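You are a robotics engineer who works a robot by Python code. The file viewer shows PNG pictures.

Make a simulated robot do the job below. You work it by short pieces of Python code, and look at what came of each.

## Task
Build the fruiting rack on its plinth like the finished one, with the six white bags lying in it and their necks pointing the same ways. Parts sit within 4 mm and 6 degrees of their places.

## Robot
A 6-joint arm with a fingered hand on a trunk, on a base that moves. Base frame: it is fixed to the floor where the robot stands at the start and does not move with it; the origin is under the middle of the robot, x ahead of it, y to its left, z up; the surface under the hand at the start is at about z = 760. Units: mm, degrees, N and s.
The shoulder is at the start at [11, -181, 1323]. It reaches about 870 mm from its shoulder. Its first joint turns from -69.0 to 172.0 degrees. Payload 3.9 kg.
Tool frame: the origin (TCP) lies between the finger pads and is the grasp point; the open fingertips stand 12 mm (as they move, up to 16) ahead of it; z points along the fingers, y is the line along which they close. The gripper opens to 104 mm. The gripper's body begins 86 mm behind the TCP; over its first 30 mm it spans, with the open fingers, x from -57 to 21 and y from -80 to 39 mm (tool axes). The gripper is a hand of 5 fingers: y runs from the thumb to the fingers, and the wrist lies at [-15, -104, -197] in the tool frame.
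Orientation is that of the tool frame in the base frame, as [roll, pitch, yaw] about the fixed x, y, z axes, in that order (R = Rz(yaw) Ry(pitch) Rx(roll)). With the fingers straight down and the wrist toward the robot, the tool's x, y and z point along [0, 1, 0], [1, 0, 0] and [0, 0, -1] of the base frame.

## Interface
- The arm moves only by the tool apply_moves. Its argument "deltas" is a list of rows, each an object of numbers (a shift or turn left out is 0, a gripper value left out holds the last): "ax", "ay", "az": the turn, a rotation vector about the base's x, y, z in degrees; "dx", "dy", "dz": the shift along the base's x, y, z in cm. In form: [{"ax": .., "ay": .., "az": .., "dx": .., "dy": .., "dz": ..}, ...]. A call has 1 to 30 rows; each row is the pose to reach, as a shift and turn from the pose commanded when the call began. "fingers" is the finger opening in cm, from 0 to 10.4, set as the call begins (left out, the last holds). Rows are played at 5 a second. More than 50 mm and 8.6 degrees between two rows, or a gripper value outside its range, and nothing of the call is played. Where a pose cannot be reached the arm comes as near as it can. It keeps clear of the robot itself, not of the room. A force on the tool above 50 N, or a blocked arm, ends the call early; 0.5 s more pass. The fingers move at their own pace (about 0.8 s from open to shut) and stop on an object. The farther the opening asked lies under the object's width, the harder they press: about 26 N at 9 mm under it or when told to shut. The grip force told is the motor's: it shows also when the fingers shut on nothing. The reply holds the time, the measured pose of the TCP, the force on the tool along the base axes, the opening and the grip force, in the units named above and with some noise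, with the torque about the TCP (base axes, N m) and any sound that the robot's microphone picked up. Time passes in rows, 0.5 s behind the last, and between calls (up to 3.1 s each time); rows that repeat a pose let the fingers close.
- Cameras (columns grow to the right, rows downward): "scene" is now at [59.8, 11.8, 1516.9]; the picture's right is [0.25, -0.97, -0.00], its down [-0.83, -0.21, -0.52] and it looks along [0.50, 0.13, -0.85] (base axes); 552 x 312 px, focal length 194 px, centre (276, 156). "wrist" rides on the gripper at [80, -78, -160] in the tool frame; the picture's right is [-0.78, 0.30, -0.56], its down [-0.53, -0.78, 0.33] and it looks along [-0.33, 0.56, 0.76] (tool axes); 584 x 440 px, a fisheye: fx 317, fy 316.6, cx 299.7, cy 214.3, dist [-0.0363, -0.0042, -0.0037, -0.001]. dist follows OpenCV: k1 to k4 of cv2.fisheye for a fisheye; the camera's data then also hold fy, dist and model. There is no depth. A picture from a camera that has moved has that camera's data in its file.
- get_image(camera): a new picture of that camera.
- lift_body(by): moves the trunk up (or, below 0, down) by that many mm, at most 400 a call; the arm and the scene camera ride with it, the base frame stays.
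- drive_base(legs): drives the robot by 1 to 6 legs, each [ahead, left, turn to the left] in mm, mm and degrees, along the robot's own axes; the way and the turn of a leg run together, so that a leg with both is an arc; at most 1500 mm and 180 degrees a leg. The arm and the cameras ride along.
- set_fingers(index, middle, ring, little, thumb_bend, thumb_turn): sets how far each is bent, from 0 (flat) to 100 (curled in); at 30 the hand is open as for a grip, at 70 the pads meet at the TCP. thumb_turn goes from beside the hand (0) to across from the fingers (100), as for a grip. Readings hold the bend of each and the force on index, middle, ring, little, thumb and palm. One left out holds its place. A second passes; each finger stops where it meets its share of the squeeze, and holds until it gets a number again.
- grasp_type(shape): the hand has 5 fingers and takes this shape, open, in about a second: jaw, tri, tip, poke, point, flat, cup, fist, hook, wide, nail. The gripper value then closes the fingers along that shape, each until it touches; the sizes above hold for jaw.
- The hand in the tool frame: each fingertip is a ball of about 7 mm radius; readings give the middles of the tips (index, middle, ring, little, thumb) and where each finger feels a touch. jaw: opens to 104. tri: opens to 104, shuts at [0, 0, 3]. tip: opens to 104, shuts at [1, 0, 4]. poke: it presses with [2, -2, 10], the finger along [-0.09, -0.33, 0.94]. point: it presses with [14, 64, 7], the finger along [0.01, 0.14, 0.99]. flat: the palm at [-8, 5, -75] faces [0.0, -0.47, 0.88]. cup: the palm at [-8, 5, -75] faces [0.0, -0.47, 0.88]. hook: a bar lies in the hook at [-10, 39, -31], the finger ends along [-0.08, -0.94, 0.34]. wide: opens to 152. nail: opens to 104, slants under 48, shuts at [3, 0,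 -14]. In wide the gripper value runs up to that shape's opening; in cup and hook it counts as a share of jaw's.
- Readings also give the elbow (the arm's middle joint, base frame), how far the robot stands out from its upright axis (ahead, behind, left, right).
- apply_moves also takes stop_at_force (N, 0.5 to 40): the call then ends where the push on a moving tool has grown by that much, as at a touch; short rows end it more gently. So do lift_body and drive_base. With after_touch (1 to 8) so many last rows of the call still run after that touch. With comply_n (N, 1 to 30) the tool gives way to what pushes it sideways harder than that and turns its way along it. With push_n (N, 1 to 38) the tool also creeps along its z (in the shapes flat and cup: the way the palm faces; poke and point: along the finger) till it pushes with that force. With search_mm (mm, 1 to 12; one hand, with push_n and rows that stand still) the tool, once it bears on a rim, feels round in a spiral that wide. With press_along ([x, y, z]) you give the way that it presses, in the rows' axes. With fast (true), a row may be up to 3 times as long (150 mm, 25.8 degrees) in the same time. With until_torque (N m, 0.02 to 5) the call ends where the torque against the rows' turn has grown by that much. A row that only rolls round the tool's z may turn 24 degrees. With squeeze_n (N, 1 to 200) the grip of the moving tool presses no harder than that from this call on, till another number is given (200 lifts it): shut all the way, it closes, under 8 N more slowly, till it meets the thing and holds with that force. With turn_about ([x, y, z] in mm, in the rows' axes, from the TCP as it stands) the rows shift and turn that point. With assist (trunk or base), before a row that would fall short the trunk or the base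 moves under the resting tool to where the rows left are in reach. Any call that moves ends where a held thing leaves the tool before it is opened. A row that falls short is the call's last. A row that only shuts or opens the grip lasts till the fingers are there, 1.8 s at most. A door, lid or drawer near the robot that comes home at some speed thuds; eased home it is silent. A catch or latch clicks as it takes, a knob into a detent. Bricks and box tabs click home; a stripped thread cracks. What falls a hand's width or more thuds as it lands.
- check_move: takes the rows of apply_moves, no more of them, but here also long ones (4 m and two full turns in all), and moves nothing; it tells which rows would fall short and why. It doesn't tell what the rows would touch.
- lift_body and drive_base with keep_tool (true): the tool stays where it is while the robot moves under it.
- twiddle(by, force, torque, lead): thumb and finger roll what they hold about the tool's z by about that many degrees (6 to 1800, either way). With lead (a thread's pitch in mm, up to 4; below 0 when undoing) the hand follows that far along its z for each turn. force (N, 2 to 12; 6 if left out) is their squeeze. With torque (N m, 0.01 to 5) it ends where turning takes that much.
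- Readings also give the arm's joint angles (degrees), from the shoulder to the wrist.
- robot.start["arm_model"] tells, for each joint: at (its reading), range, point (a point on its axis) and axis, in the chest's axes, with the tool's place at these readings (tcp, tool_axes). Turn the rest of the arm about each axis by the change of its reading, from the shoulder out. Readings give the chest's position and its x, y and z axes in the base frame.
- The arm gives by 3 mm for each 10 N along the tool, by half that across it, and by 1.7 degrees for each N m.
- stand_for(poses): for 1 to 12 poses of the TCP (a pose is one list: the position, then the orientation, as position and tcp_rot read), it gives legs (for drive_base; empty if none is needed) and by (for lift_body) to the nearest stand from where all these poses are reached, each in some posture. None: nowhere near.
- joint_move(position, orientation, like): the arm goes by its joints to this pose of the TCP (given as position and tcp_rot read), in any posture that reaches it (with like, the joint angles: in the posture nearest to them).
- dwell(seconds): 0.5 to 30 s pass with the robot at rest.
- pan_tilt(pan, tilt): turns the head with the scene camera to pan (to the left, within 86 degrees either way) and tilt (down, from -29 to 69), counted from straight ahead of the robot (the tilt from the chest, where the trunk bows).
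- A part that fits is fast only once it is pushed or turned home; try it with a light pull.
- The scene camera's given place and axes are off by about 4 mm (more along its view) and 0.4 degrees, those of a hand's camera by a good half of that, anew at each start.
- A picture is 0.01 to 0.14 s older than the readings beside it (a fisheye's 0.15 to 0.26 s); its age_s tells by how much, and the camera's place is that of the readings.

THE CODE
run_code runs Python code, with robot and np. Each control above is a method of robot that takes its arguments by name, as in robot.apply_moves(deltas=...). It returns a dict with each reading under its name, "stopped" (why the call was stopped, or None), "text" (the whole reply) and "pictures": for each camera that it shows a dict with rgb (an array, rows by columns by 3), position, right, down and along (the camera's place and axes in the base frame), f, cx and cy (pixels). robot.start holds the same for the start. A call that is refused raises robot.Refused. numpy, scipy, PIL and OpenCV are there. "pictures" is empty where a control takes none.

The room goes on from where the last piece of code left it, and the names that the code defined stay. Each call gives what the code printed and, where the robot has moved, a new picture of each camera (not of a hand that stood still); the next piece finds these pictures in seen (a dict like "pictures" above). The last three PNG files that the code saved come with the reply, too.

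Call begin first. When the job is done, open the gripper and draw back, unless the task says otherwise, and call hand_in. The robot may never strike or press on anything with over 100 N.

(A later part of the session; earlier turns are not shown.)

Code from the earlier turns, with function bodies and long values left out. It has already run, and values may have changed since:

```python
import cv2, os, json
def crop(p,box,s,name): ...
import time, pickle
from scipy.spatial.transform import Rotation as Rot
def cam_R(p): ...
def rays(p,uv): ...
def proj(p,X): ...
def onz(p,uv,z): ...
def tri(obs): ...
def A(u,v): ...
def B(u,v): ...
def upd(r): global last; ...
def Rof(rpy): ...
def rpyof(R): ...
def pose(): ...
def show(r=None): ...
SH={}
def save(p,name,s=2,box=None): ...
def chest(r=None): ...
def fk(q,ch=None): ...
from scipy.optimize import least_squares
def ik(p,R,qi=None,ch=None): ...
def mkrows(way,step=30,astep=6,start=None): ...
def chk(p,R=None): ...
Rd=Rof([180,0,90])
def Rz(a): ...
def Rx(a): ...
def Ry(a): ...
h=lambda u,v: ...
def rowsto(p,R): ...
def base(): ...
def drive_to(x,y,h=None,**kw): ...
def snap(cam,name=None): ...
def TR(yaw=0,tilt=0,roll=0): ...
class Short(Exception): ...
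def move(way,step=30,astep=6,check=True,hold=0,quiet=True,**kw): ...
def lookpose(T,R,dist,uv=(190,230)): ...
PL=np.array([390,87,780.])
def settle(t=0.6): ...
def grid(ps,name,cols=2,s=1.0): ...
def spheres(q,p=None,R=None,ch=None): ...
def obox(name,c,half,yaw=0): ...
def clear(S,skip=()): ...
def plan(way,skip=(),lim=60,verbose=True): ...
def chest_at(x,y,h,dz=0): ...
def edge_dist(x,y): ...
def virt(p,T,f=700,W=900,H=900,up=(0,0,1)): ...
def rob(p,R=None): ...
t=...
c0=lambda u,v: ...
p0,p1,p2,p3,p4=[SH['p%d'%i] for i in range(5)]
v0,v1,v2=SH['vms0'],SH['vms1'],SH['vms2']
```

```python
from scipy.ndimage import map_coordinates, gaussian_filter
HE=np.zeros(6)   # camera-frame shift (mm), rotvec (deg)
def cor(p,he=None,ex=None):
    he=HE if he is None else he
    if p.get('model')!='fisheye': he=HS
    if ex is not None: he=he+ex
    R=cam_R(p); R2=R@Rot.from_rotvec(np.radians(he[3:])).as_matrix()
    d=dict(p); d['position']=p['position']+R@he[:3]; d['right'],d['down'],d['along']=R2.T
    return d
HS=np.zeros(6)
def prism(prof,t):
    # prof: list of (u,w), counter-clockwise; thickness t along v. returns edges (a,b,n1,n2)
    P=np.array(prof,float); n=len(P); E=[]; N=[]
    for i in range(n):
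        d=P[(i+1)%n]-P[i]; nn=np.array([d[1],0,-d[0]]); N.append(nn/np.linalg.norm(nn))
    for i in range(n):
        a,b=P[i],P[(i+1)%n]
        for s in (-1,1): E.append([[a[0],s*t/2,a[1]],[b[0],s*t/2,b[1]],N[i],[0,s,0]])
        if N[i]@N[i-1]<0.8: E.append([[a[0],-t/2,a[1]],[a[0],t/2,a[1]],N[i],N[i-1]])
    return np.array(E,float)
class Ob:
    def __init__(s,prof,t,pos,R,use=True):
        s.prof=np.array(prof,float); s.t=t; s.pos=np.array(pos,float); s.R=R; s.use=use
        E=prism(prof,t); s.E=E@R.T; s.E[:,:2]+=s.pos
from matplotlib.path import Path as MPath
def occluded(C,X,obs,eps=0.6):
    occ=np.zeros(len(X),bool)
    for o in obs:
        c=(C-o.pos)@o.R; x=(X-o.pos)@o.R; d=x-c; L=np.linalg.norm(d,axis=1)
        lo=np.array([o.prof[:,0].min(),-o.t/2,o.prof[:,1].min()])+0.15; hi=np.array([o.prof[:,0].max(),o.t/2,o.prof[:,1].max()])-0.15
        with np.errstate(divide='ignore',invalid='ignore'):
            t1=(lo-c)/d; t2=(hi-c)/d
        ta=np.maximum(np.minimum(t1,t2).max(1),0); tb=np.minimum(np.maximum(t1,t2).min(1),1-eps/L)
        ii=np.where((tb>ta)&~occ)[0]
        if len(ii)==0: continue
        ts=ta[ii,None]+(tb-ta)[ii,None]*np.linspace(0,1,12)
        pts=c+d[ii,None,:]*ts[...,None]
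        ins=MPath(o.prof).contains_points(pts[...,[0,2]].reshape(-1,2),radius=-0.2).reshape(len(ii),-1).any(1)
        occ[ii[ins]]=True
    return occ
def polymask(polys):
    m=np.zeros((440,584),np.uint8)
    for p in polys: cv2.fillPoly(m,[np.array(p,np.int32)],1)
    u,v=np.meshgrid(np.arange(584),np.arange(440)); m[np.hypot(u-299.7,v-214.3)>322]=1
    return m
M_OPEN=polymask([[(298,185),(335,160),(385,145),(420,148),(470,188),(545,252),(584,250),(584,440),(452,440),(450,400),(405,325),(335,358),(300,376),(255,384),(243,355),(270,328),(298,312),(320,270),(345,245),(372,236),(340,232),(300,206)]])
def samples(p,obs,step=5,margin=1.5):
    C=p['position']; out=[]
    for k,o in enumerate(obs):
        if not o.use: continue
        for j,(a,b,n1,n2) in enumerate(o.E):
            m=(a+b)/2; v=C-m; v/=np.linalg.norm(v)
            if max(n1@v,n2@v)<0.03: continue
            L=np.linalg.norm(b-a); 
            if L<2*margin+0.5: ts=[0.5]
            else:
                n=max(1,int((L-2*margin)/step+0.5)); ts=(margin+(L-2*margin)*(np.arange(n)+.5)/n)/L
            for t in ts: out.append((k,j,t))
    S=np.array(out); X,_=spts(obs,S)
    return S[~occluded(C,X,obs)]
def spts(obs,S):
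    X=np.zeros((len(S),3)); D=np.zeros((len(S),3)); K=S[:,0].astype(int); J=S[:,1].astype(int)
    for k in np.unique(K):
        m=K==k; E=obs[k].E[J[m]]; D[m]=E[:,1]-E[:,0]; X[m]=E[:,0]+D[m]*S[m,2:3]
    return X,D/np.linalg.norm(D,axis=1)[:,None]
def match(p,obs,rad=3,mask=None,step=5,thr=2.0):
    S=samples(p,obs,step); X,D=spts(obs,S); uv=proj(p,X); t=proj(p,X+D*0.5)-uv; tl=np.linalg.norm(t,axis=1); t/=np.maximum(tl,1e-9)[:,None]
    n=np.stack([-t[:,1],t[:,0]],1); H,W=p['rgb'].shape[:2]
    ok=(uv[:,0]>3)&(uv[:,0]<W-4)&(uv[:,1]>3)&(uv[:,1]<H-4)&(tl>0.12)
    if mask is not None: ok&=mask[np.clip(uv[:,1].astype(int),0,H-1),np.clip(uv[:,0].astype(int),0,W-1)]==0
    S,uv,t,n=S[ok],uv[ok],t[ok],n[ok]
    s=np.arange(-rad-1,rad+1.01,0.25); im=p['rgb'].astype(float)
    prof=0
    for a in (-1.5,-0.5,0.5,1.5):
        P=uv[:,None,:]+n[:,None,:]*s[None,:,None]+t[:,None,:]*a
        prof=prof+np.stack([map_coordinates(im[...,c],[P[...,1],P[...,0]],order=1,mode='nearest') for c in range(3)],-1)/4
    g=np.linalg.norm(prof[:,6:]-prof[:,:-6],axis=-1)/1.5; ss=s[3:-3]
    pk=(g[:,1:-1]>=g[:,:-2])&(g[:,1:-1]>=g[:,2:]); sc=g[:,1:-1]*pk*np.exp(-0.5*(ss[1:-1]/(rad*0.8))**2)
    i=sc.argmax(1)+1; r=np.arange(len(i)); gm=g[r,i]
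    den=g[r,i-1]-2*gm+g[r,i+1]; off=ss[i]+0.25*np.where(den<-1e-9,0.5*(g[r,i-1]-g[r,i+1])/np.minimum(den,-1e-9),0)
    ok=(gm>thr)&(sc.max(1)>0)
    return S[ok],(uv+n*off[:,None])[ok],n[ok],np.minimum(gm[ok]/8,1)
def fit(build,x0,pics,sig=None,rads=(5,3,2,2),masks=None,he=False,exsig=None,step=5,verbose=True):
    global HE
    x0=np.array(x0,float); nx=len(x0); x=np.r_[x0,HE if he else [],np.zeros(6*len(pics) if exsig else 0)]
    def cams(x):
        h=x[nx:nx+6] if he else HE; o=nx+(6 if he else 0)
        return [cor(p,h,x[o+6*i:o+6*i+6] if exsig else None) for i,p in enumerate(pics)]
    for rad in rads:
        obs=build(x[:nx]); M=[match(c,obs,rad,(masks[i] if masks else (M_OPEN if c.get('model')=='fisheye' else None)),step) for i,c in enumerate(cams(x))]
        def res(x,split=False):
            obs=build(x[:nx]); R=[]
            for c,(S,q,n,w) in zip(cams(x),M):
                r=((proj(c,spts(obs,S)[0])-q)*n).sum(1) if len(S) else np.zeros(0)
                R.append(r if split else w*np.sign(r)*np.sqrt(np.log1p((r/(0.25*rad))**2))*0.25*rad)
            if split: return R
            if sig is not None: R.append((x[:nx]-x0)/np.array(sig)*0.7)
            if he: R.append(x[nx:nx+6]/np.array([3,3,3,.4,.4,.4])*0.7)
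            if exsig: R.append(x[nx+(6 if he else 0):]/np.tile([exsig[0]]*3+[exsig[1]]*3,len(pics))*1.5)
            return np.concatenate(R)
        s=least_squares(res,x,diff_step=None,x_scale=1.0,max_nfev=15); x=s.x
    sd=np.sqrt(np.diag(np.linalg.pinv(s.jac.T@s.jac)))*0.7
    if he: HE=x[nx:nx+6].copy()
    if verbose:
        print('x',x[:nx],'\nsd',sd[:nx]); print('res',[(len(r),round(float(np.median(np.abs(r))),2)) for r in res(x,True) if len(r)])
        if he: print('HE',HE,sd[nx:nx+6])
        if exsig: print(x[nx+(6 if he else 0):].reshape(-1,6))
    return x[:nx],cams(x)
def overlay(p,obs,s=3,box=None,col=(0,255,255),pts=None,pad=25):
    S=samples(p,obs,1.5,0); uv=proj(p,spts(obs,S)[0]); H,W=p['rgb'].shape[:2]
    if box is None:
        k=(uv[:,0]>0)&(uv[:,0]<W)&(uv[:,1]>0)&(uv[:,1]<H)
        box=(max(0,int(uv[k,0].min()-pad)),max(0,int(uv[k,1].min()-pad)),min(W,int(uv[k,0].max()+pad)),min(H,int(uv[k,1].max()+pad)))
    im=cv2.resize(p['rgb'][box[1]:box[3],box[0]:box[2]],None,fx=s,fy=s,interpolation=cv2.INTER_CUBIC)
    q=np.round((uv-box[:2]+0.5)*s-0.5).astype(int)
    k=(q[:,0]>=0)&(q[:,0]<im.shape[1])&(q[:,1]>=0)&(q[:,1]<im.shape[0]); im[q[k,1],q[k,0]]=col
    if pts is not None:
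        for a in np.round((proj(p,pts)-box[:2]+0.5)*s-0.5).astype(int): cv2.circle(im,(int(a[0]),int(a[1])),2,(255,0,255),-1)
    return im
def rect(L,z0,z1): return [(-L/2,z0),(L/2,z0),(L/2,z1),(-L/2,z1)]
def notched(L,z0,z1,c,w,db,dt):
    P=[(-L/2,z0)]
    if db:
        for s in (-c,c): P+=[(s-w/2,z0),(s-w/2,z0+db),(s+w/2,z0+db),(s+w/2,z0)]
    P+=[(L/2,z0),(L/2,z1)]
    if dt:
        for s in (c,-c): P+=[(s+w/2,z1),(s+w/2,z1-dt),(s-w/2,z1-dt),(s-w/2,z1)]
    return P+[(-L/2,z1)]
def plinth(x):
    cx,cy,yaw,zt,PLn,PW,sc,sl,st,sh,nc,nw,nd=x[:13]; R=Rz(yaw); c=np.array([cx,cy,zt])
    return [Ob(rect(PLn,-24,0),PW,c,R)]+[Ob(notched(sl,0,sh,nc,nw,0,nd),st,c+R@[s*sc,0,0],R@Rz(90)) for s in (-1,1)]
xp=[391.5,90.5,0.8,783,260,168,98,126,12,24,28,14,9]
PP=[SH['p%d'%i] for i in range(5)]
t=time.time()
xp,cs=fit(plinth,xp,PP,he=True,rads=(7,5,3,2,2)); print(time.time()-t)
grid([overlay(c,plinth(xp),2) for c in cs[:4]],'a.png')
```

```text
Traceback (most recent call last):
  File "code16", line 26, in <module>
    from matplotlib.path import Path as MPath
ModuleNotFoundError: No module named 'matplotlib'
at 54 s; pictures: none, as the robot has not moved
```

```python
def inpoly(P,pts):
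    x,y=pts[:,0][:,None],pts[:,1][:,None]; a=P; b=np.roll(P,-1,0)
    with np.errstate(divide='ignore',invalid='ignore'):
        c=((a[:,1]>y)!=(b[:,1]>y))&(x<(b[:,0]-a[:,0])*(y-a[:,1])/(b[:,1]-a[:,1])+a[:,0])
    return c.sum(1)%2==1
def occluded(C,X,obs,eps=0.6):
    occ=np.zeros(len(X),bool)
    for o in obs:
        c=(C-o.pos)@o.R; x=(X-o.pos)@o.R; d=x-c; L=np.linalg.norm(d,axis=1)
        lo=np.array([o.prof[:,0].min(),-o.t/2,o.prof[:,1].min()])+0.1; hi=np.array([o.prof[:,0].max(),o.t/2,o.prof[:,1].max()])-0.1
        with np.errstate(divide='ignore',invalid='ignore'):
            t1=(lo-c)/d; t2=(hi-c)/d
        ta=np.maximum(np.minimum(t1,t2).max(1),0); tb=np.minimum(np.maximum(t1,t2).min(1),1-eps/L)
        ii=np.where((tb>ta)&~occ)[0]
        if len(ii)==0: continue
        ts=ta[ii,None]+(tb-ta)[ii,None]*np.linspace(0,1,10)
        pts=c+d[ii,None,:]*ts[...,None]
        ins=inpoly(o.prof,pts[...,[0,2]].reshape(-1,2)).reshape(len(ii),-1).any(1)
        occ[ii[ins]]=True
    return occ
def polymask(polys):
    m=np.zeros((440,584),np.uint8)
    for p in polys: cv2.fillPoly(m,[np.array(p,np.int32)],1)
    u,v=np.meshgrid(np.arange(584),np.arange(440)); m[np.hypot(u-299.7,v-214.3)>322]=1
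    return m
M_OPEN=polymask([[(298,185),(335,160),(385,145),(420,148),(470,188),(545,252),(584,250),(584,440),(452,440),(450,400),(405,325),(335,358),(300,376),(255,384),(243,355),(270,328),(298,312),(320,270),(345,245),(372,236),(340,232),(300,206)]])
def samples(p,obs,step=5,margin=1.5):
    C=p['position']; out=[]
    for k,o in enumerate(obs):
        if not o.use: continue
        for j,(a,b,n1,n2) in enumerate(o.E):
            m=(a+b)/2; v=C-m; v/=np.linalg.norm(v)
            if max(n1@v,n2@v)<0.03: continue
            L=np.linalg.norm(b-a); 
            if L<2*margin+0.5: ts=[0.5]
            else:
                n=max(1,int((L-2*margin)/step+0.5)); ts=(margin+(L-2*margin)*(np.arange(n)+.5)/n)/L
            for t in ts: out.append((k,j,t))
    S=np.array(out); X,_=spts(obs,S)
    return S[~occluded(C,X,obs)]
def spts(obs,S):
    X=np.zeros((len(S),3)); D=np.zeros((len(S),3)); K=S[:,0].astype(int); J=S[:,1].astype(int)
    for k in np.unique(K):
        m=K==k; E=obs[k].E[J[m]]; D[m]=E[:,1]-E[:,0]; X[m]=E[:,0]+D[m]*S[m,2:3]
    return X,D/np.maximum(np.linalg.norm(D,axis=1),1e-9)[:,None]
def match(p,obs,rad=3,mask=None,step=5,thr=2.0):
    S=samples(p,obs,step); X,D=spts(obs,S); uv=proj(p,X); t=proj(p,X+D*0.5)-uv; tl=np.linalg.norm(t,axis=1); t/=np.maximum(tl,1e-9)[:,None]
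    n=np.stack([-t[:,1],t[:,0]],1); H,W=p['rgb'].shape[:2]
    ok=(uv[:,0]>3)&(uv[:,0]<W-4)&(uv[:,1]>3)&(uv[:,1]<H-4)&(tl>0.08)
    if mask is not None: ok&=mask[np.clip(uv[:,1].astype(int),0,H-1),np.clip(uv[:,0].astype(int),0,W-1)]==0
    S,uv,t,n=S[ok],uv[ok],t[ok],n[ok]
    if len(S)==0: return S,uv,n,np.zeros(0)
    s=np.arange(-rad-1,rad+1.01,0.25); im=p['rgb'].astype(float)
    prof=0
    for a in (-1.5,-0.5,0.5,1.5):
        P=uv[:,None,:]+n[:,None,:]*s[None,:,None]+t[:,None,:]*a
        prof=prof+np.stack([map_coordinates(im[...,c],[P[...,1],P[...,0]],order=1,mode='nearest') for c in range(3)],-1)/4
    g=np.linalg.norm(prof[:,6:]-prof[:,:-6],axis=-1)/1.5; ss=s[3:-3]
    pk=(g[:,1:-1]>=g[:,:-2])&(g[:,1:-1]>=g[:,2:]); sc=g[:,1:-1]*pk*np.exp(-0.5*(ss[1:-1]/(rad*0.8))**2)
    i=sc.argmax(1)+1; r=np.arange(len(i)); gm=g[r,i]
    den=g[r,i-1]-2*gm+g[r,i+1]; off=ss[i]+0.25*np.where(den<-1e-9,0.5*(g[r,i-1]-g[r,i+1])/np.minimum(den,-1e-9),0)
    ok=(gm>thr)&(sc.max(1)>0)
    return S[ok],(uv+n*off[:,None])[ok],n[ok],np.minimum(gm[ok]/8,1)
def fit(build,x0,pics,sig=None,rads=(5,3,2,2),masks=None,he=False,exsig=None,step=5,verbose=True):
    global HE
    x0=np.array(x0,float); nx=len(x0); x=np.r_[x0,HE if he else [],np.zeros(6*len(pics) if exsig else 0)]
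    def cams(x):
        h=x[nx:nx+6] if he else HE; o=nx+(6 if he else 0)
        return [cor(p,h,x[o+6*i:o+6*i+6] if exsig else None) for i,p in enumerate(pics)]
    for rad in rads:
        obs=build(x[:nx]); M=[match(c,obs,rad,(masks[i] if masks else (M_OPEN if c.get('model')=='fisheye' else None)),step) for i,c in enumerate(cams(x))]
        cache={}
        def res(x,split=False):
            key=x[:nx].tobytes()
            if key not in cache:
                ob=build(x[:nx]); cache[key]=[spts(ob,m[0])[0] for m in M]
            R=[]
            for c,X,(S,q,n,w) in zip(cams(x),cache[key],M):
                r=((proj(c,X)-q)*n).sum(1) if len(S) else np.zeros(0)
                R.append(r if split else w*np.sign(r)*np.sqrt(np.log1p((r/(0.25*rad))**2))*0.25*rad)
            if split: return R
            if sig is not None: R.append((x[:nx]-x0)/np.array(sig)*0.7)
            if he: R.append(x[nx:nx+6]/np.array([3,3,3,.4,.4,.4])*0.7)
            if exsig: R.append(x[nx+(6 if he else 0):]/np.tile([exsig[0]]*3+[exsig[1]]*3,len(pics))*1.5)
            return np.concatenate(R)
        def jac(x):
            r0=res(x); J=np.zeros((len(r0),len(x)))
            for i in range(len(x)):
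                y=x.copy(); y[i]+=1e-3; J[:,i]=(res(y)-r0)/1e-3
            return J
        s=least_squares(res,x,jac,max_nfev=12,xtol=1e-6,ftol=1e-5,method='lm'); x=s.x
    J=jac(x); sd=np.sqrt(np.diag(np.linalg.pinv(J.T@J)))*0.7
    if he: HE=x[nx:nx+6].copy()
    if verbose:
        print('x',x[:nx],'\nsd',sd[:nx]); print('res',[(len(r),round(float(np.median(np.abs(r))),2)) for r in res(x,True) if len(r)])
        if he: print('HE',HE,sd[nx:nx+6])
        if exsig: print(x[nx+(6 if he else 0):].reshape(-1,6))
    return x[:nx],cams(x)
def overlay(p,obs,s=3,box=None,col=(0,255,255),pts=None,pad=25):
    S=samples(p,obs,1.5,0); uv=proj(p,spts(obs,S)[0]); H,W=p['rgb'].shape[:2]
    if box is None:
        k=(uv[:,0]>0)&(uv[:,0]<W)&(uv[:,1]>0)&(uv[:,1]<H)
        box=(max(0,int(uv[k,0].min()-pad)),max(0,int(uv[k,1].min()-pad)),min(W,int(uv[k,0].max()+pad)),min(H,int(uv[k,1].max()+pad)))
    im=cv2.resize(p['rgb'][box[1]:box[3],box[0]:box[2]],None,fx=s,fy=s,interpolation=cv2.INTER_CUBIC)
    q=np.round((uv-box[:2]+0.5)*s-0.5).astype(int)
    k=(q[:,0]>=0)&(q[:,0]<im.shape[1])&(q[:,1]>=0)&(q[:,1]<im.shape[0]); im[q[k,1],q[k,0]]=col
    if pts is not None:
        for a in np.round((proj(p,pts)-box[:2]+0.5)*s-0.5).astype(int): cv2.circle(im,(int(a[0]),int(a[1])),1,(255,0,255),-1)
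    return im
def rect(L,z0,z1): return [(-L/2,z0),(L/2,z0),(L/2,z1),(-L/2,z1)]
def notched(L,z0,z1,c,w,db,dt):
    P=[(-L/2,z0)]
    if db:
        for s in (-c,c): P+=[(s-w/2,z0),(s-w/2,z0+db),(s+w/2,z0+db),(s+w/2,z0)]
    P+=[(L/2,z0),(L/2,z1)]
    if dt:
        for s in (c,-c): P+=[(s+w/2,z1),(s+w/2,z1-dt),(s-w/2,z1-dt),(s-w/2,z1)]
    return P+[(-L/2,z1)]
def plinth(x):
    cx,cy,yaw,zt,PLn,PW,sc,sl,st,sh,nc,nw,nd=x[:13]; R=Rz(yaw); c=np.array([cx,cy,zt])
    return [Ob(rect(PLn,-24,0),PW,c,R)]+[Ob(notched(sl,0,sh,nc,nw,0,nd),st,c+R@[s*sc,0,0],R@Rz(90)) for s in (-1,1)]
xp=[391.5,90.5,0.8,783,260,168,98,126,12,24,28,14,9]
PP=[SH['p%d'%i] for i in range(5)]
t=time.time()
xp,cs=fit(plinth,xp,PP,he=True,rads=(7,5,3,2,2)); print(time.time()-t)
grid([overlay(c,plinth(xp),2) for c in cs[:4]],'a.png')
```

```text
x [391.79  89.7    0.24 782.01 272.74 178.08 105.88 136.54  12.73  24.03  29.46  14.33   8.49] 
sd [0.09 0.12 0.24 0.21 2.5  1.61 0.96 1.25 0.14 0.27 0.28 0.23 0.29]
res [(346, 0.28), (345, 0.35), (357, 0.81), (400, 0.32), (375, 0.55)]
HE [ 2.96  0.73 -8.99 -0.18  0.11  0.69] [1.06 0.5  2.56 0.14 0.11 0.19]
4.211413383483887
at 54 s; pictures: a.png
```

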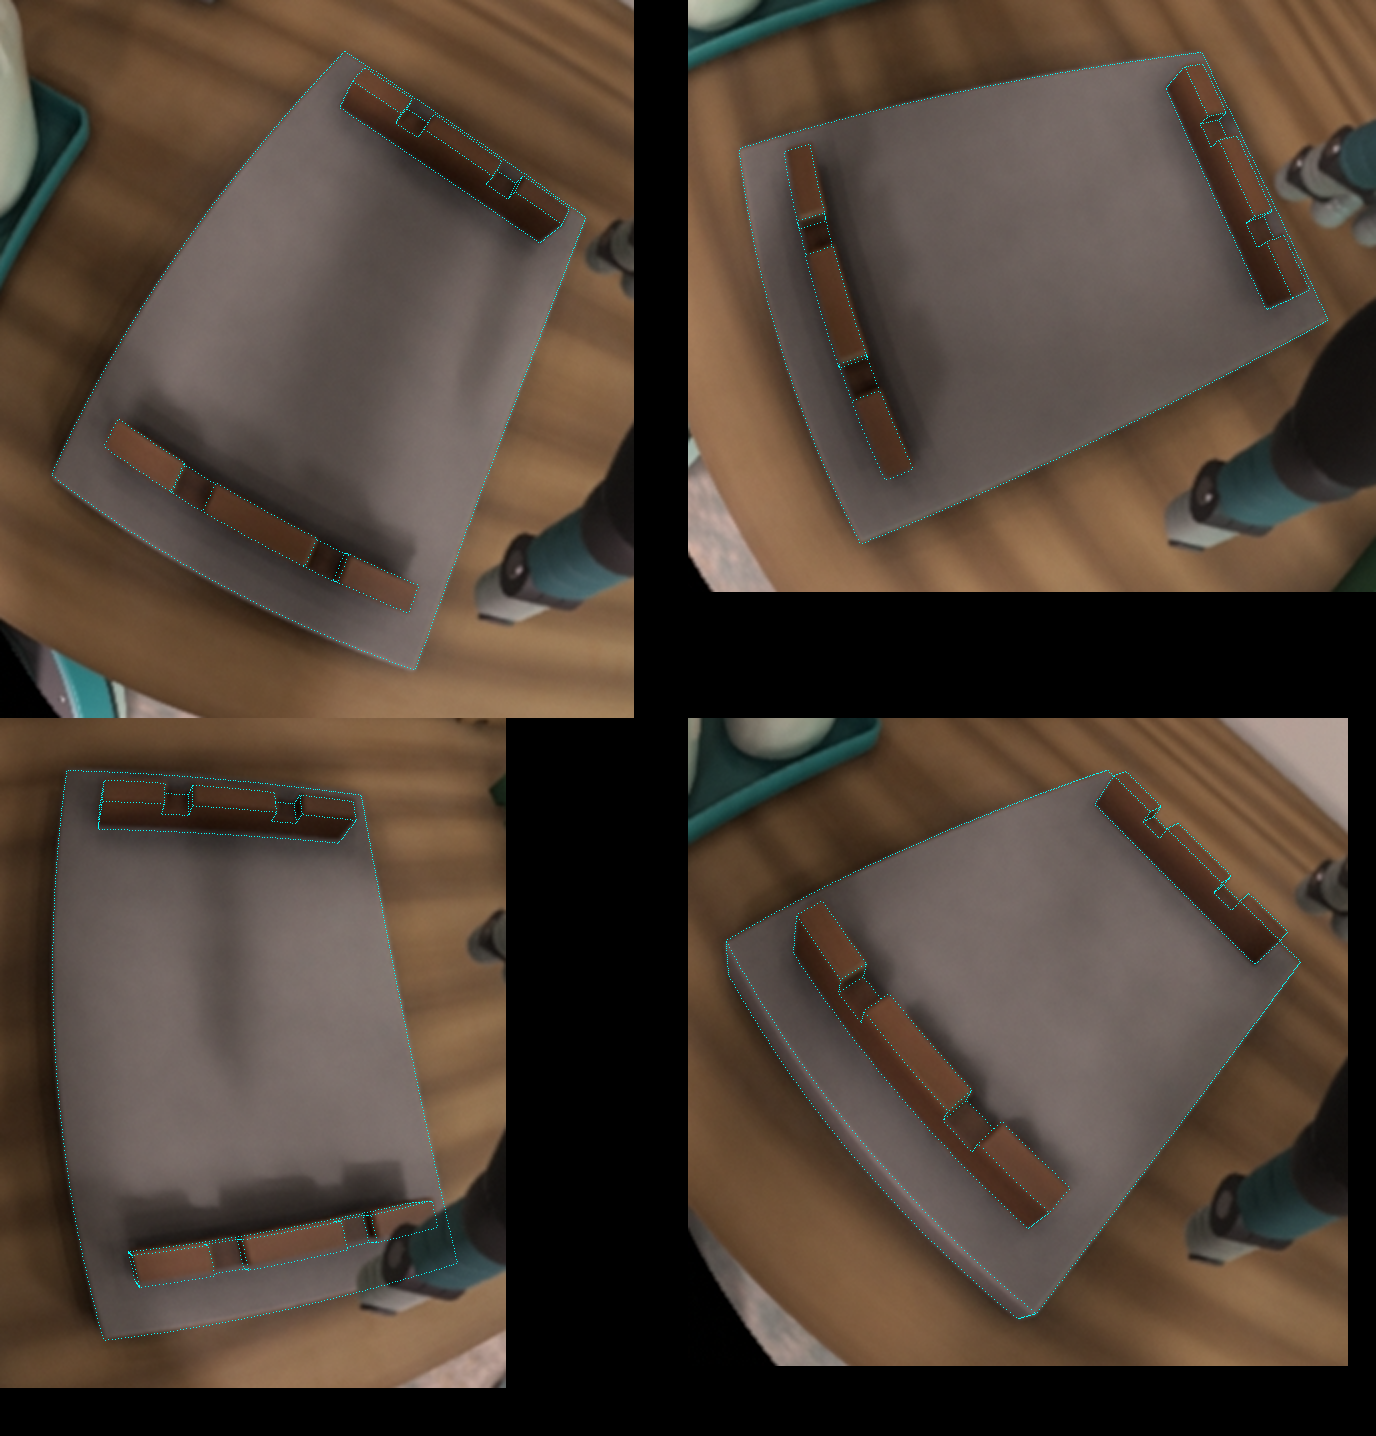

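```python
move(([520,60,1050],TR(45,10)))
vs=[(PL,TR(35,0),420,(190,200)),([497,90,800],TR(35,0),215,(200,200)),([286,90,800],TR(40,0),215,(170,230)),(PL,TR(75,0),300,(190,230)),(PL,TR(80,25),330,(190,230)),([450,200,800],TR(60,10),400,(200,120))]
for i,(T,R,d,uv) in enumerate(vs):
    p=lookpose(T,R,d,uv); p[2]=max(p[2],850); w,em,t=plan((p,R))
    if min(v[0] for v in w.values())>25 and t.startswith('every'):
        move((p,R)); settle(); snap('wrist','q%d'%i)
grid([SH[k] for k in SH if k.startswith('q')],'a.png')
```

```text
plan [337. -35. 994.] q [-13.  21.   0. 144.  13. -93.  17.] ikerr 12 {} would fall short: row 6 (row 6: joint 3 at its end (1 is at the shoulder); short by 25.0 mm and 2.0 degrees; another posture of the arm reaches the last pose; with assist the robot looks for a place from which the rows are in reach)
plan [517.  20. 850.] q [  9.  16.   0.  92.  16. -65.   1.] ikerr 0 {} every row is in reach
plan [336.  34. 850.] q [-14.  -3.   0. 121.   1. -69.  -6.] ikerr 0 {} would fall short: row 5 (row 5: the arm would meet the robot's body; short by 27.0 mm and 1.0 degrees; another posture of the arm reaches the last pose; with assist the robot looks for a place from which the rows are in reach)
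plan [436.  36. 896.] q [  5.  24.   0. 109.  44. -80. -30.] ikerr 0 {} every row is in reach
plan [426. -26. 890.] q [-17.  54.   0. 105. 103. -37. -62.] ikerr 0 {} every row is in reach
plan [451. -32. 912.] q [-14.  46.   0. 117.  50. -48.  -8.] ikerr 0 {} every row is in reach
at 65 s; pictures: scene, wrist, a.png
```

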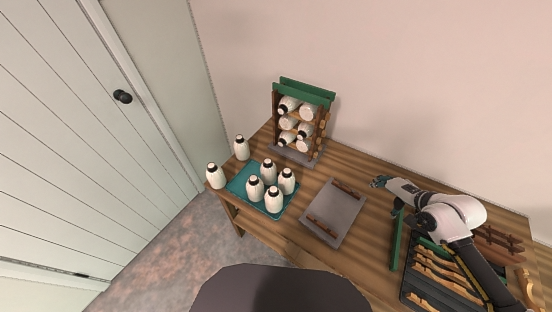

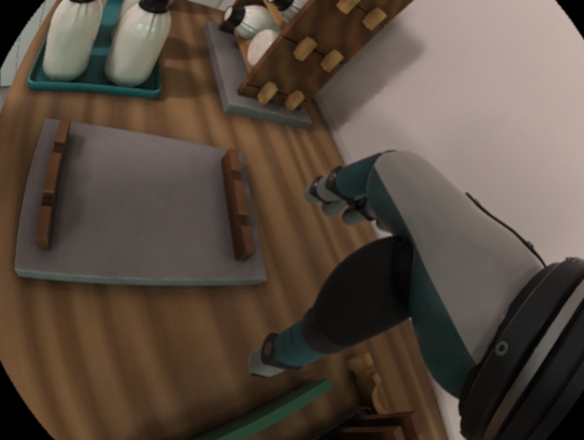

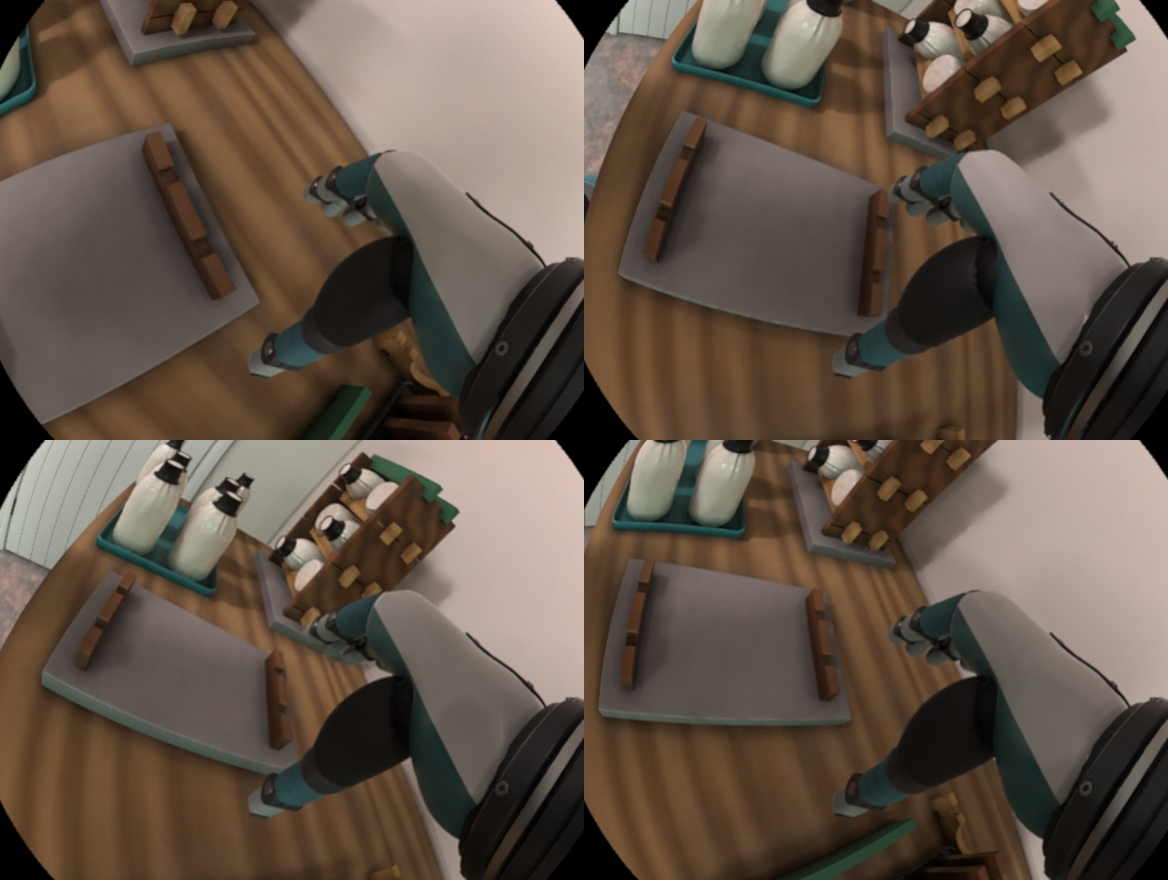

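```python
def viatcp(p):
    d=dict(p); RC=Rot.from_rotvec(np.radians([-38.55,38.48,143.56])).as_matrix()
    R=cam_R(p)@RC.T; d['position']=p['tcp']+R@np.array([80,-77.8,-160.2]); return d
def rack(x):
    obs=plinth(x)
    mx,my,myaw,pitch,ph,pz0,rl,rh,rz0,rt,gl,gh,gz0=x[13:26]; y=np.array(x[:13]).copy(); y[:3]=mx,my,myaw
    obs+=plinth(y); R=Rz(myaw); c=np.array([mx,my,x[3]]); sc,sl,st,sh,nc,nw,nd=x[6:13]
    for k in range(3):
        for s in (-1,1):
            obs.append(Ob(rect(sl,0,ph),st,c+R@[s*sc,0,pz0+k*pitch],R@Rz(90)))
            for e in (-1,1): obs.append(Ob(rect(rl/2-sc-st/2,0,rh),rt,c+R@[e*(rl/2+sc+st/2)/2,s*nc,rz0+k*pitch],R))
            obs.append(Ob(rect(150,0,64),64,c+R@[s*42,0,rz0+24+k*pitch],R@Rz(90),use=False))
    for s in (-1,1): obs.append(Ob(rect(gl,0,gh),rt,c+R@[0,s*nc,gz0],R))
    return obs
HE=np.zeros(6)
xr=np.r_[391.8,89.7,0.5,783,265,172,102,131,12.3,24,28.5,14,8.5, 574,403,97,96,94,26,250,34,15,12,250,40,300]
keys=['w1','w2','p0','p1','p2','p3','p4','q1','q3','q4','q5','m1','ms0','ms1','ms2']
grid([overlay(cor(SH[k]),rack(xr),2,(0,0,350,440)) for k in ('m1','ms0','q3','q4')],'a.png')
```

```text
at 65 s; pictures: a.png
```

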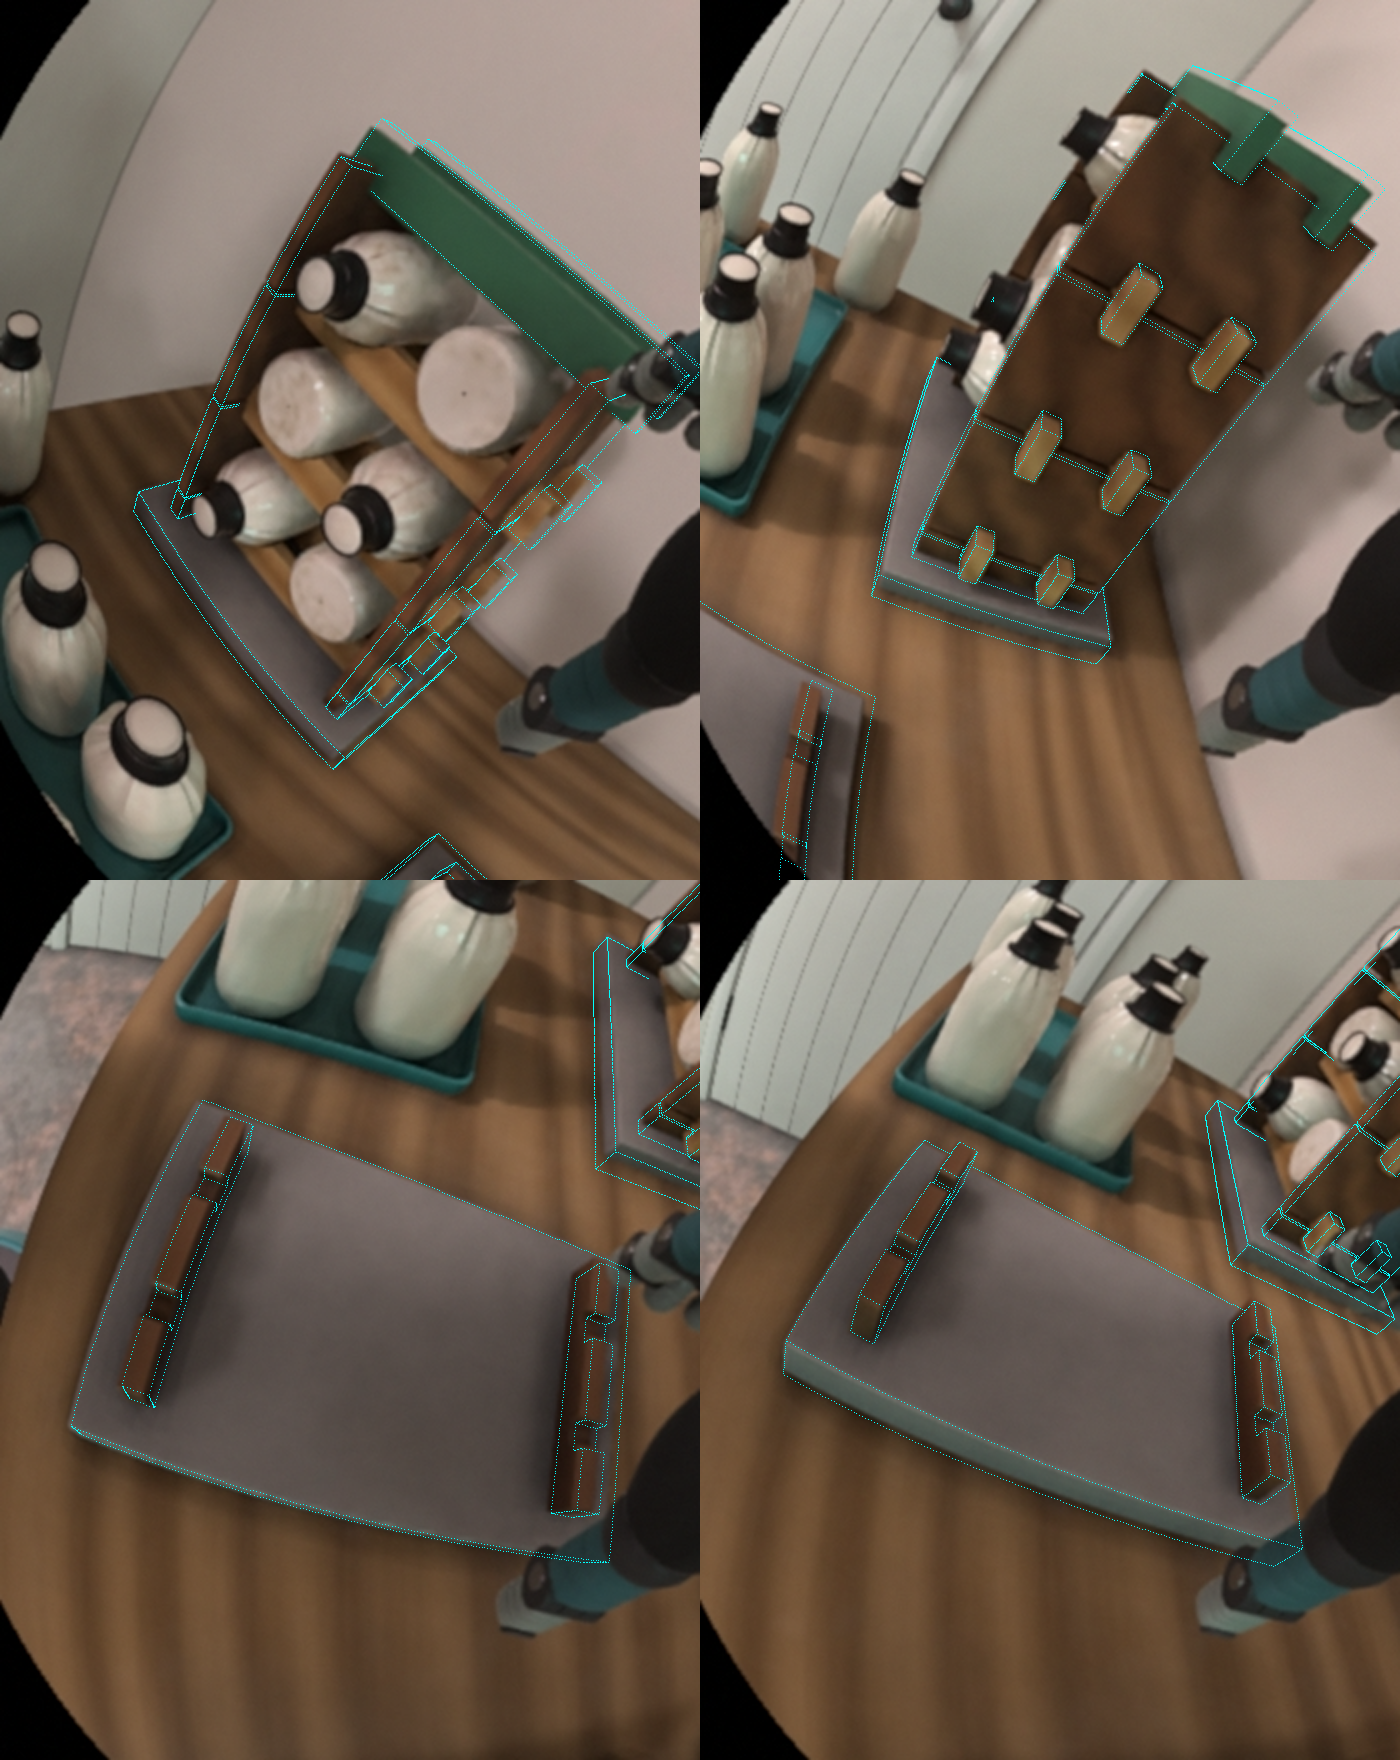

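```python
PT=20
def plinth(x):
    cx,cy,yaw,zt,PLn,PW,sc,sl,st,sh,nc,nw,nd=x[:13]; R=Rz(yaw); c=np.array([cx,cy,zt])
    return [Ob(rect(PLn,-PT,0),PW,c,R)]+[Ob(notched(sl,0,sh,nc,nw,0,nd),st,c+R@[s*sc,0,0],R@Rz(90)) for s in (-1,1)]
def rack2(x):
    global PT
    PT=x[26]; return rack(x)
xr0=np.r_[xr[:26],20]; xr0[24]=35
out={}
for name,f in (('cam',lambda p:p),('tcp',viatcp)):
    HE=np.zeros(6); t=time.time()
    pics=[f(SH[k]) for k in keys]
    xr,cs=fit(rack2,xr0,pics,sig=[10]*27,he=True,rads=(5,3,2),exsig=(1.0,0.15),step=8); print(name,time.time()-t)
    out[name]=(xr,cs,HE.copy())
    print(np.array([np.r_[c['position']-cor(p)['position'],np.degrees(Rot.from_matrix(cam_R(c)@cam_R(cor(p)).T).as_rotvec())] for c,p in zip(cs,pics)]))
```

```text
x [391.46  88.31   0.78 782.92 259.57 169.33  99.93 128.57  11.74  24.19  27.84  13.3    7.88 575.29 405.93  97.61  96.03  96.09  24.68 244.84  33.58   9.64
  11.82 244.23  33.33 297.49  16.82] 
sd [0.28 0.28 0.06 0.67 0.32 0.21 0.12 0.18 0.06 0.11 0.05 0.15 0.28 0.38 0.46 0.06 0.12 0.16 0.12 0.34 0.15 0.14 0.11 0.55 0.15 0.36 0.1 ]
res [(486, 0.21), (374, 0.56), (336, 0.2), (414, 0.17), (297, 0.27), (501, 0.24), (294, 0.16), (287, 0.2), (682, 0.2), (735, 0.21), (662, 0.2), (641, 0.26), (591, 0.24), (563, 0.23), (619, 0.28)]
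HE [ 0.33  1.75  4.72  0.02 -0.16  0.17] [0.52 0.33 0.4  0.04 0.04 0.04]
[[ 0.46 -0.09 -0.39  0.05  0.01  0.01]
 [-2.04 -0.88 -0.83  0.18 -0.31 -0.05]
 [-0.05 -0.48  0.54 -0.01  0.04  0.  ]
 [-0.17  0.48 -0.77 -0.08 -0.03  0.05]
 [ 0.26  0.58  0.78 -0.05 -0.01  0.01]
 [ 0.54 -0.63  0.53  0.08  0.02  0.02]
 [ 0.57  0.2   0.42 -0.03  0.08 -0.02]
 [-0.16  0.21 -0.53 -0.05 -0.07 -0.13]
 [ 0.63  0.28  0.3  -0.09  0.15  0.06]
 [ 0.2  -0.49 -0.23 -0.01  0.12  0.04]
 [-0.45 -0.2  -0.17 -0.08 -0.    0.03]
 [ 0.91  0.48  0.01  0.05  0.1  -0.01]
 [-0.24  0.29  0.56 -0.03 -0.04 -0.01]
 [-0.18  0.45  0.05  0.05  0.02 -0.02]
 [-0.26 -0.15 -0.16  0.   -0.09  0.03]]
cam 53.98747134208679
[[-0.02 -0.18  0.58  0.01 -0.05  0.02]
 [-0.38  2.33 -0.21  0.26  0.04  0.24]
 [ 0.66  0.11 -0.27 -0.03 -0.02 -0.02]
 [-0.74 -0.45  0.32 -0.02  0.07 -0.07]
 [-0.4  -0.66 -0.64  0.02  0.03 -0.03]
 [ 0.89  0.05  0.42  0.04 -0.08  0.03]
 [ 0.23 -0.69 -0.12 -0.08 -0.01 -0.01]
 [-0.52 -0.13  0.25 -0.09  0.08  0.1 ]
 [ 0.74 -0.06  0.03 -0.   -0.11 -0.14]
 [-0.16  0.13  0.54  0.06 -0.05 -0.1 ]
 [-0.47  0.2  -0.07 -0.04  0.03 -0.07]
 [ 0.32 -0.95  0.22  0.   -0.11 -0.03]
 [ 0.22  0.35 -0.53 -0.04  0.02  0.01]
 [ 0.09 -0.13 -0.47  0.03 -0.04  0.02]
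 [-0.34  0.04 -0.01 -0.02  0.06  0.07]]
x [390.16  88.16   0.73 781.78 260.03 169.66 100.11 128.77  11.76  24.25  27.89  13.34   7.93 574.52 406.17  97.57  96.17  96.22  24.72 245.23  33.65   9.65
  11.83 244.63  33.32 297.97  16.86] 
sd [0.28 0.28 0.06 0.67 0.32 0.21 0.12 0.18 0.06 0.11 0.05 0.15 0.28 0.38 0.46 0.06 0.12 0.16 0.12 0.34 0.15 0.14 0.11 0.56 0.15 0.36 0.1 ]
res [(487, 0.2), (370, 0.53), (336, 0.21), (413, 0.18), (298, 0.26), (501, 0.23), (294, 0.16), (287, 0.2), (681, 0.2), (741, 0.21), (662, 0.2), (644, 0.26), (592, 0.24), (563, 0.24), (620, 0.28)]
HE [-0.65  2.49  4.61 -0.03 -0.13  0.19] [0.52 0.33 0.4  0.04 0.04 0.04]
[[ 0.76  0.18  0.45  0.01  0.08 -0.01]
 [-2.02 -0.47 -1.18  0.1  -0.3  -0.05]
 [-0.12  0.29 -0.24 -0.05  0.   -0.01]
 [ 0.73  0.15 -1.   -0.04  0.03  0.06]
 [ 0.01 -0.01  1.43 -0.01  0.    0.04]
 [ 0.28 -0.44  1.03  0.07  0.02  0.01]
 [ 0.21  0.28 -0.07 -0.03  0.03 -0.02]
 [ 0.08  0.12 -0.49 -0.04 -0.05 -0.13]
 [-0.16 -0.25  0.16 -0.06  0.09  0.07]
 [-0.06 -0.23  0.29 -0.02  0.1   0.03]
 [-0.   -0.61 -0.05 -0.05  0.02  0.05]
 [-0.44  0.62  0.11  0.05 -0.01 -0.03]
 [ 0.01  0.37 -0.09 -0.03 -0.04 -0.01]
 [ 0.29  0.12 -0.8   0.08  0.04 -0.02]
 [ 0.42 -0.04  0.58  0.   -0.01  0.02]]
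tcp 46.88389205932617
[[ 0.33 -0.83  0.02 -0.06 -0.05 -0.01]
 [-0.89  2.21 -0.07  0.24  0.1   0.2 ]
 [-0.39  0.02  0.02 -0.02  0.04 -0.02]
 [-0.15 -0.54  1.12  0.   -0.01 -0.08]
 [ 0.38 -0.84 -1.09  0.01 -0.02 -0.03]
 [ 1.15  0.07 -0.11  0.03 -0.06  0.03]
 [-0.17 -0.28  0.12 -0.04  0.01 -0.01]
 [-0.3  -0.16  0.38 -0.09  0.06  0.09]
 [-0.14  0.28 -0.13  0.01 -0.06 -0.12]
 [-0.01  0.38 -0.03  0.04 -0.04 -0.09]
 [-0.1   0.52  0.32 -0.01  0.01 -0.07]
 [-0.11 -0.11 -0.75 -0.   -0.03  0.05]
 [ 0.13 -0.27 -0.23 -0.05  0.02  0.01]
 [-0.19 -0.79  0.27  0.07 -0.06  0.03]
 [ 0.6   0.33  0.2   0.01  0.02  0.  ]]
at 65 s; pictures: none, as the robot has not moved
```

```python
xr=(out['cam'][0]+out['tcp'][0])/2; HE=out['tcp'][2].copy(); CS=dict(zip(keys,out['tcp'][1])); xr=out['tcp'][0].copy()
MC=np.array([xr[13],xr[14],xr[3]]); MR=Rz(xr[15])
def m2w(l): return MC+np.array(l,float)@MR.T
def w2m(X): return (np.array(X)-MC)@MR
def ortho(p,O,ex,ey,xr_,yr_,s=4,gridmm=10):
    u=np.arange(xr_[0],xr_[1],1/s); v=np.arange(yr_[1],yr_[0],-1/s); U,V=np.meshgrid(u,v)
    X=np.array(O)+U[...,None]*np.array(ex)+V[...,None]*np.array(ey)
    uv=proj(p,X.reshape(-1,3)).reshape(*U.shape,2).astype(np.float32)
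    im=cv2.remap(p['rgb'],uv[...,0],uv[...,1],cv2.INTER_CUBIC)
    if gridmm:
        for a in np.arange(np.ceil(xr_[0]/gridmm)*gridmm,xr_[1],gridmm):
            i=int(round((a-xr_[0])*s)); 
            for b in np.arange(np.ceil(yr_[0]/gridmm)*gridmm,yr_[1],gridmm):
                j=int(round((yr_[1]-b)*s)); cv2.circle(im,(i,j),1,(0,255,255),-1)
            if a%(2*gridmm)==0: cv2.putText(im,'%d'%a,(i-10,12),0,0.4,(255,255,0),1)
        for b in np.arange(np.ceil(yr_[0]/gridmm)*gridmm,yr_[1],gridmm):
            if b%(2*gridmm)==0: cv2.putText(im,'%d'%b,(0,int((yr_[1]-b)*s)+4),0,0.4,(255,255,0),1)
    return im
# model frame: x along rails (to the left as seen), y along bags (towards robot)
print(MR)
grid([ortho(CS[k],m2w([0,95,0]),-MR[:,0],[0,0,1],(-110,110),(20,310),3) for k in ('m1','q4')],'a.png')
grid([ortho(CS[k],m2w([0,62,0]),-MR[:,0],[0,0,1],(-110,110),(20,310),3) for k in ('m1','q4')],'b.png')
grid([ortho(CS[k],m2w([42,0,0]),-MR[:,1],[0,0,1],(-120,-20),(20,310),4) for k in ('ms0','ms1','ms2')],'c.png',3)
```

```text
[[-0.13 -0.99  0.  ]
 [ 0.99 -0.13  0.  ]
 [ 0.    0.    1.  ]]
at 65 s; pictures: a.png, b.png, c.png
```

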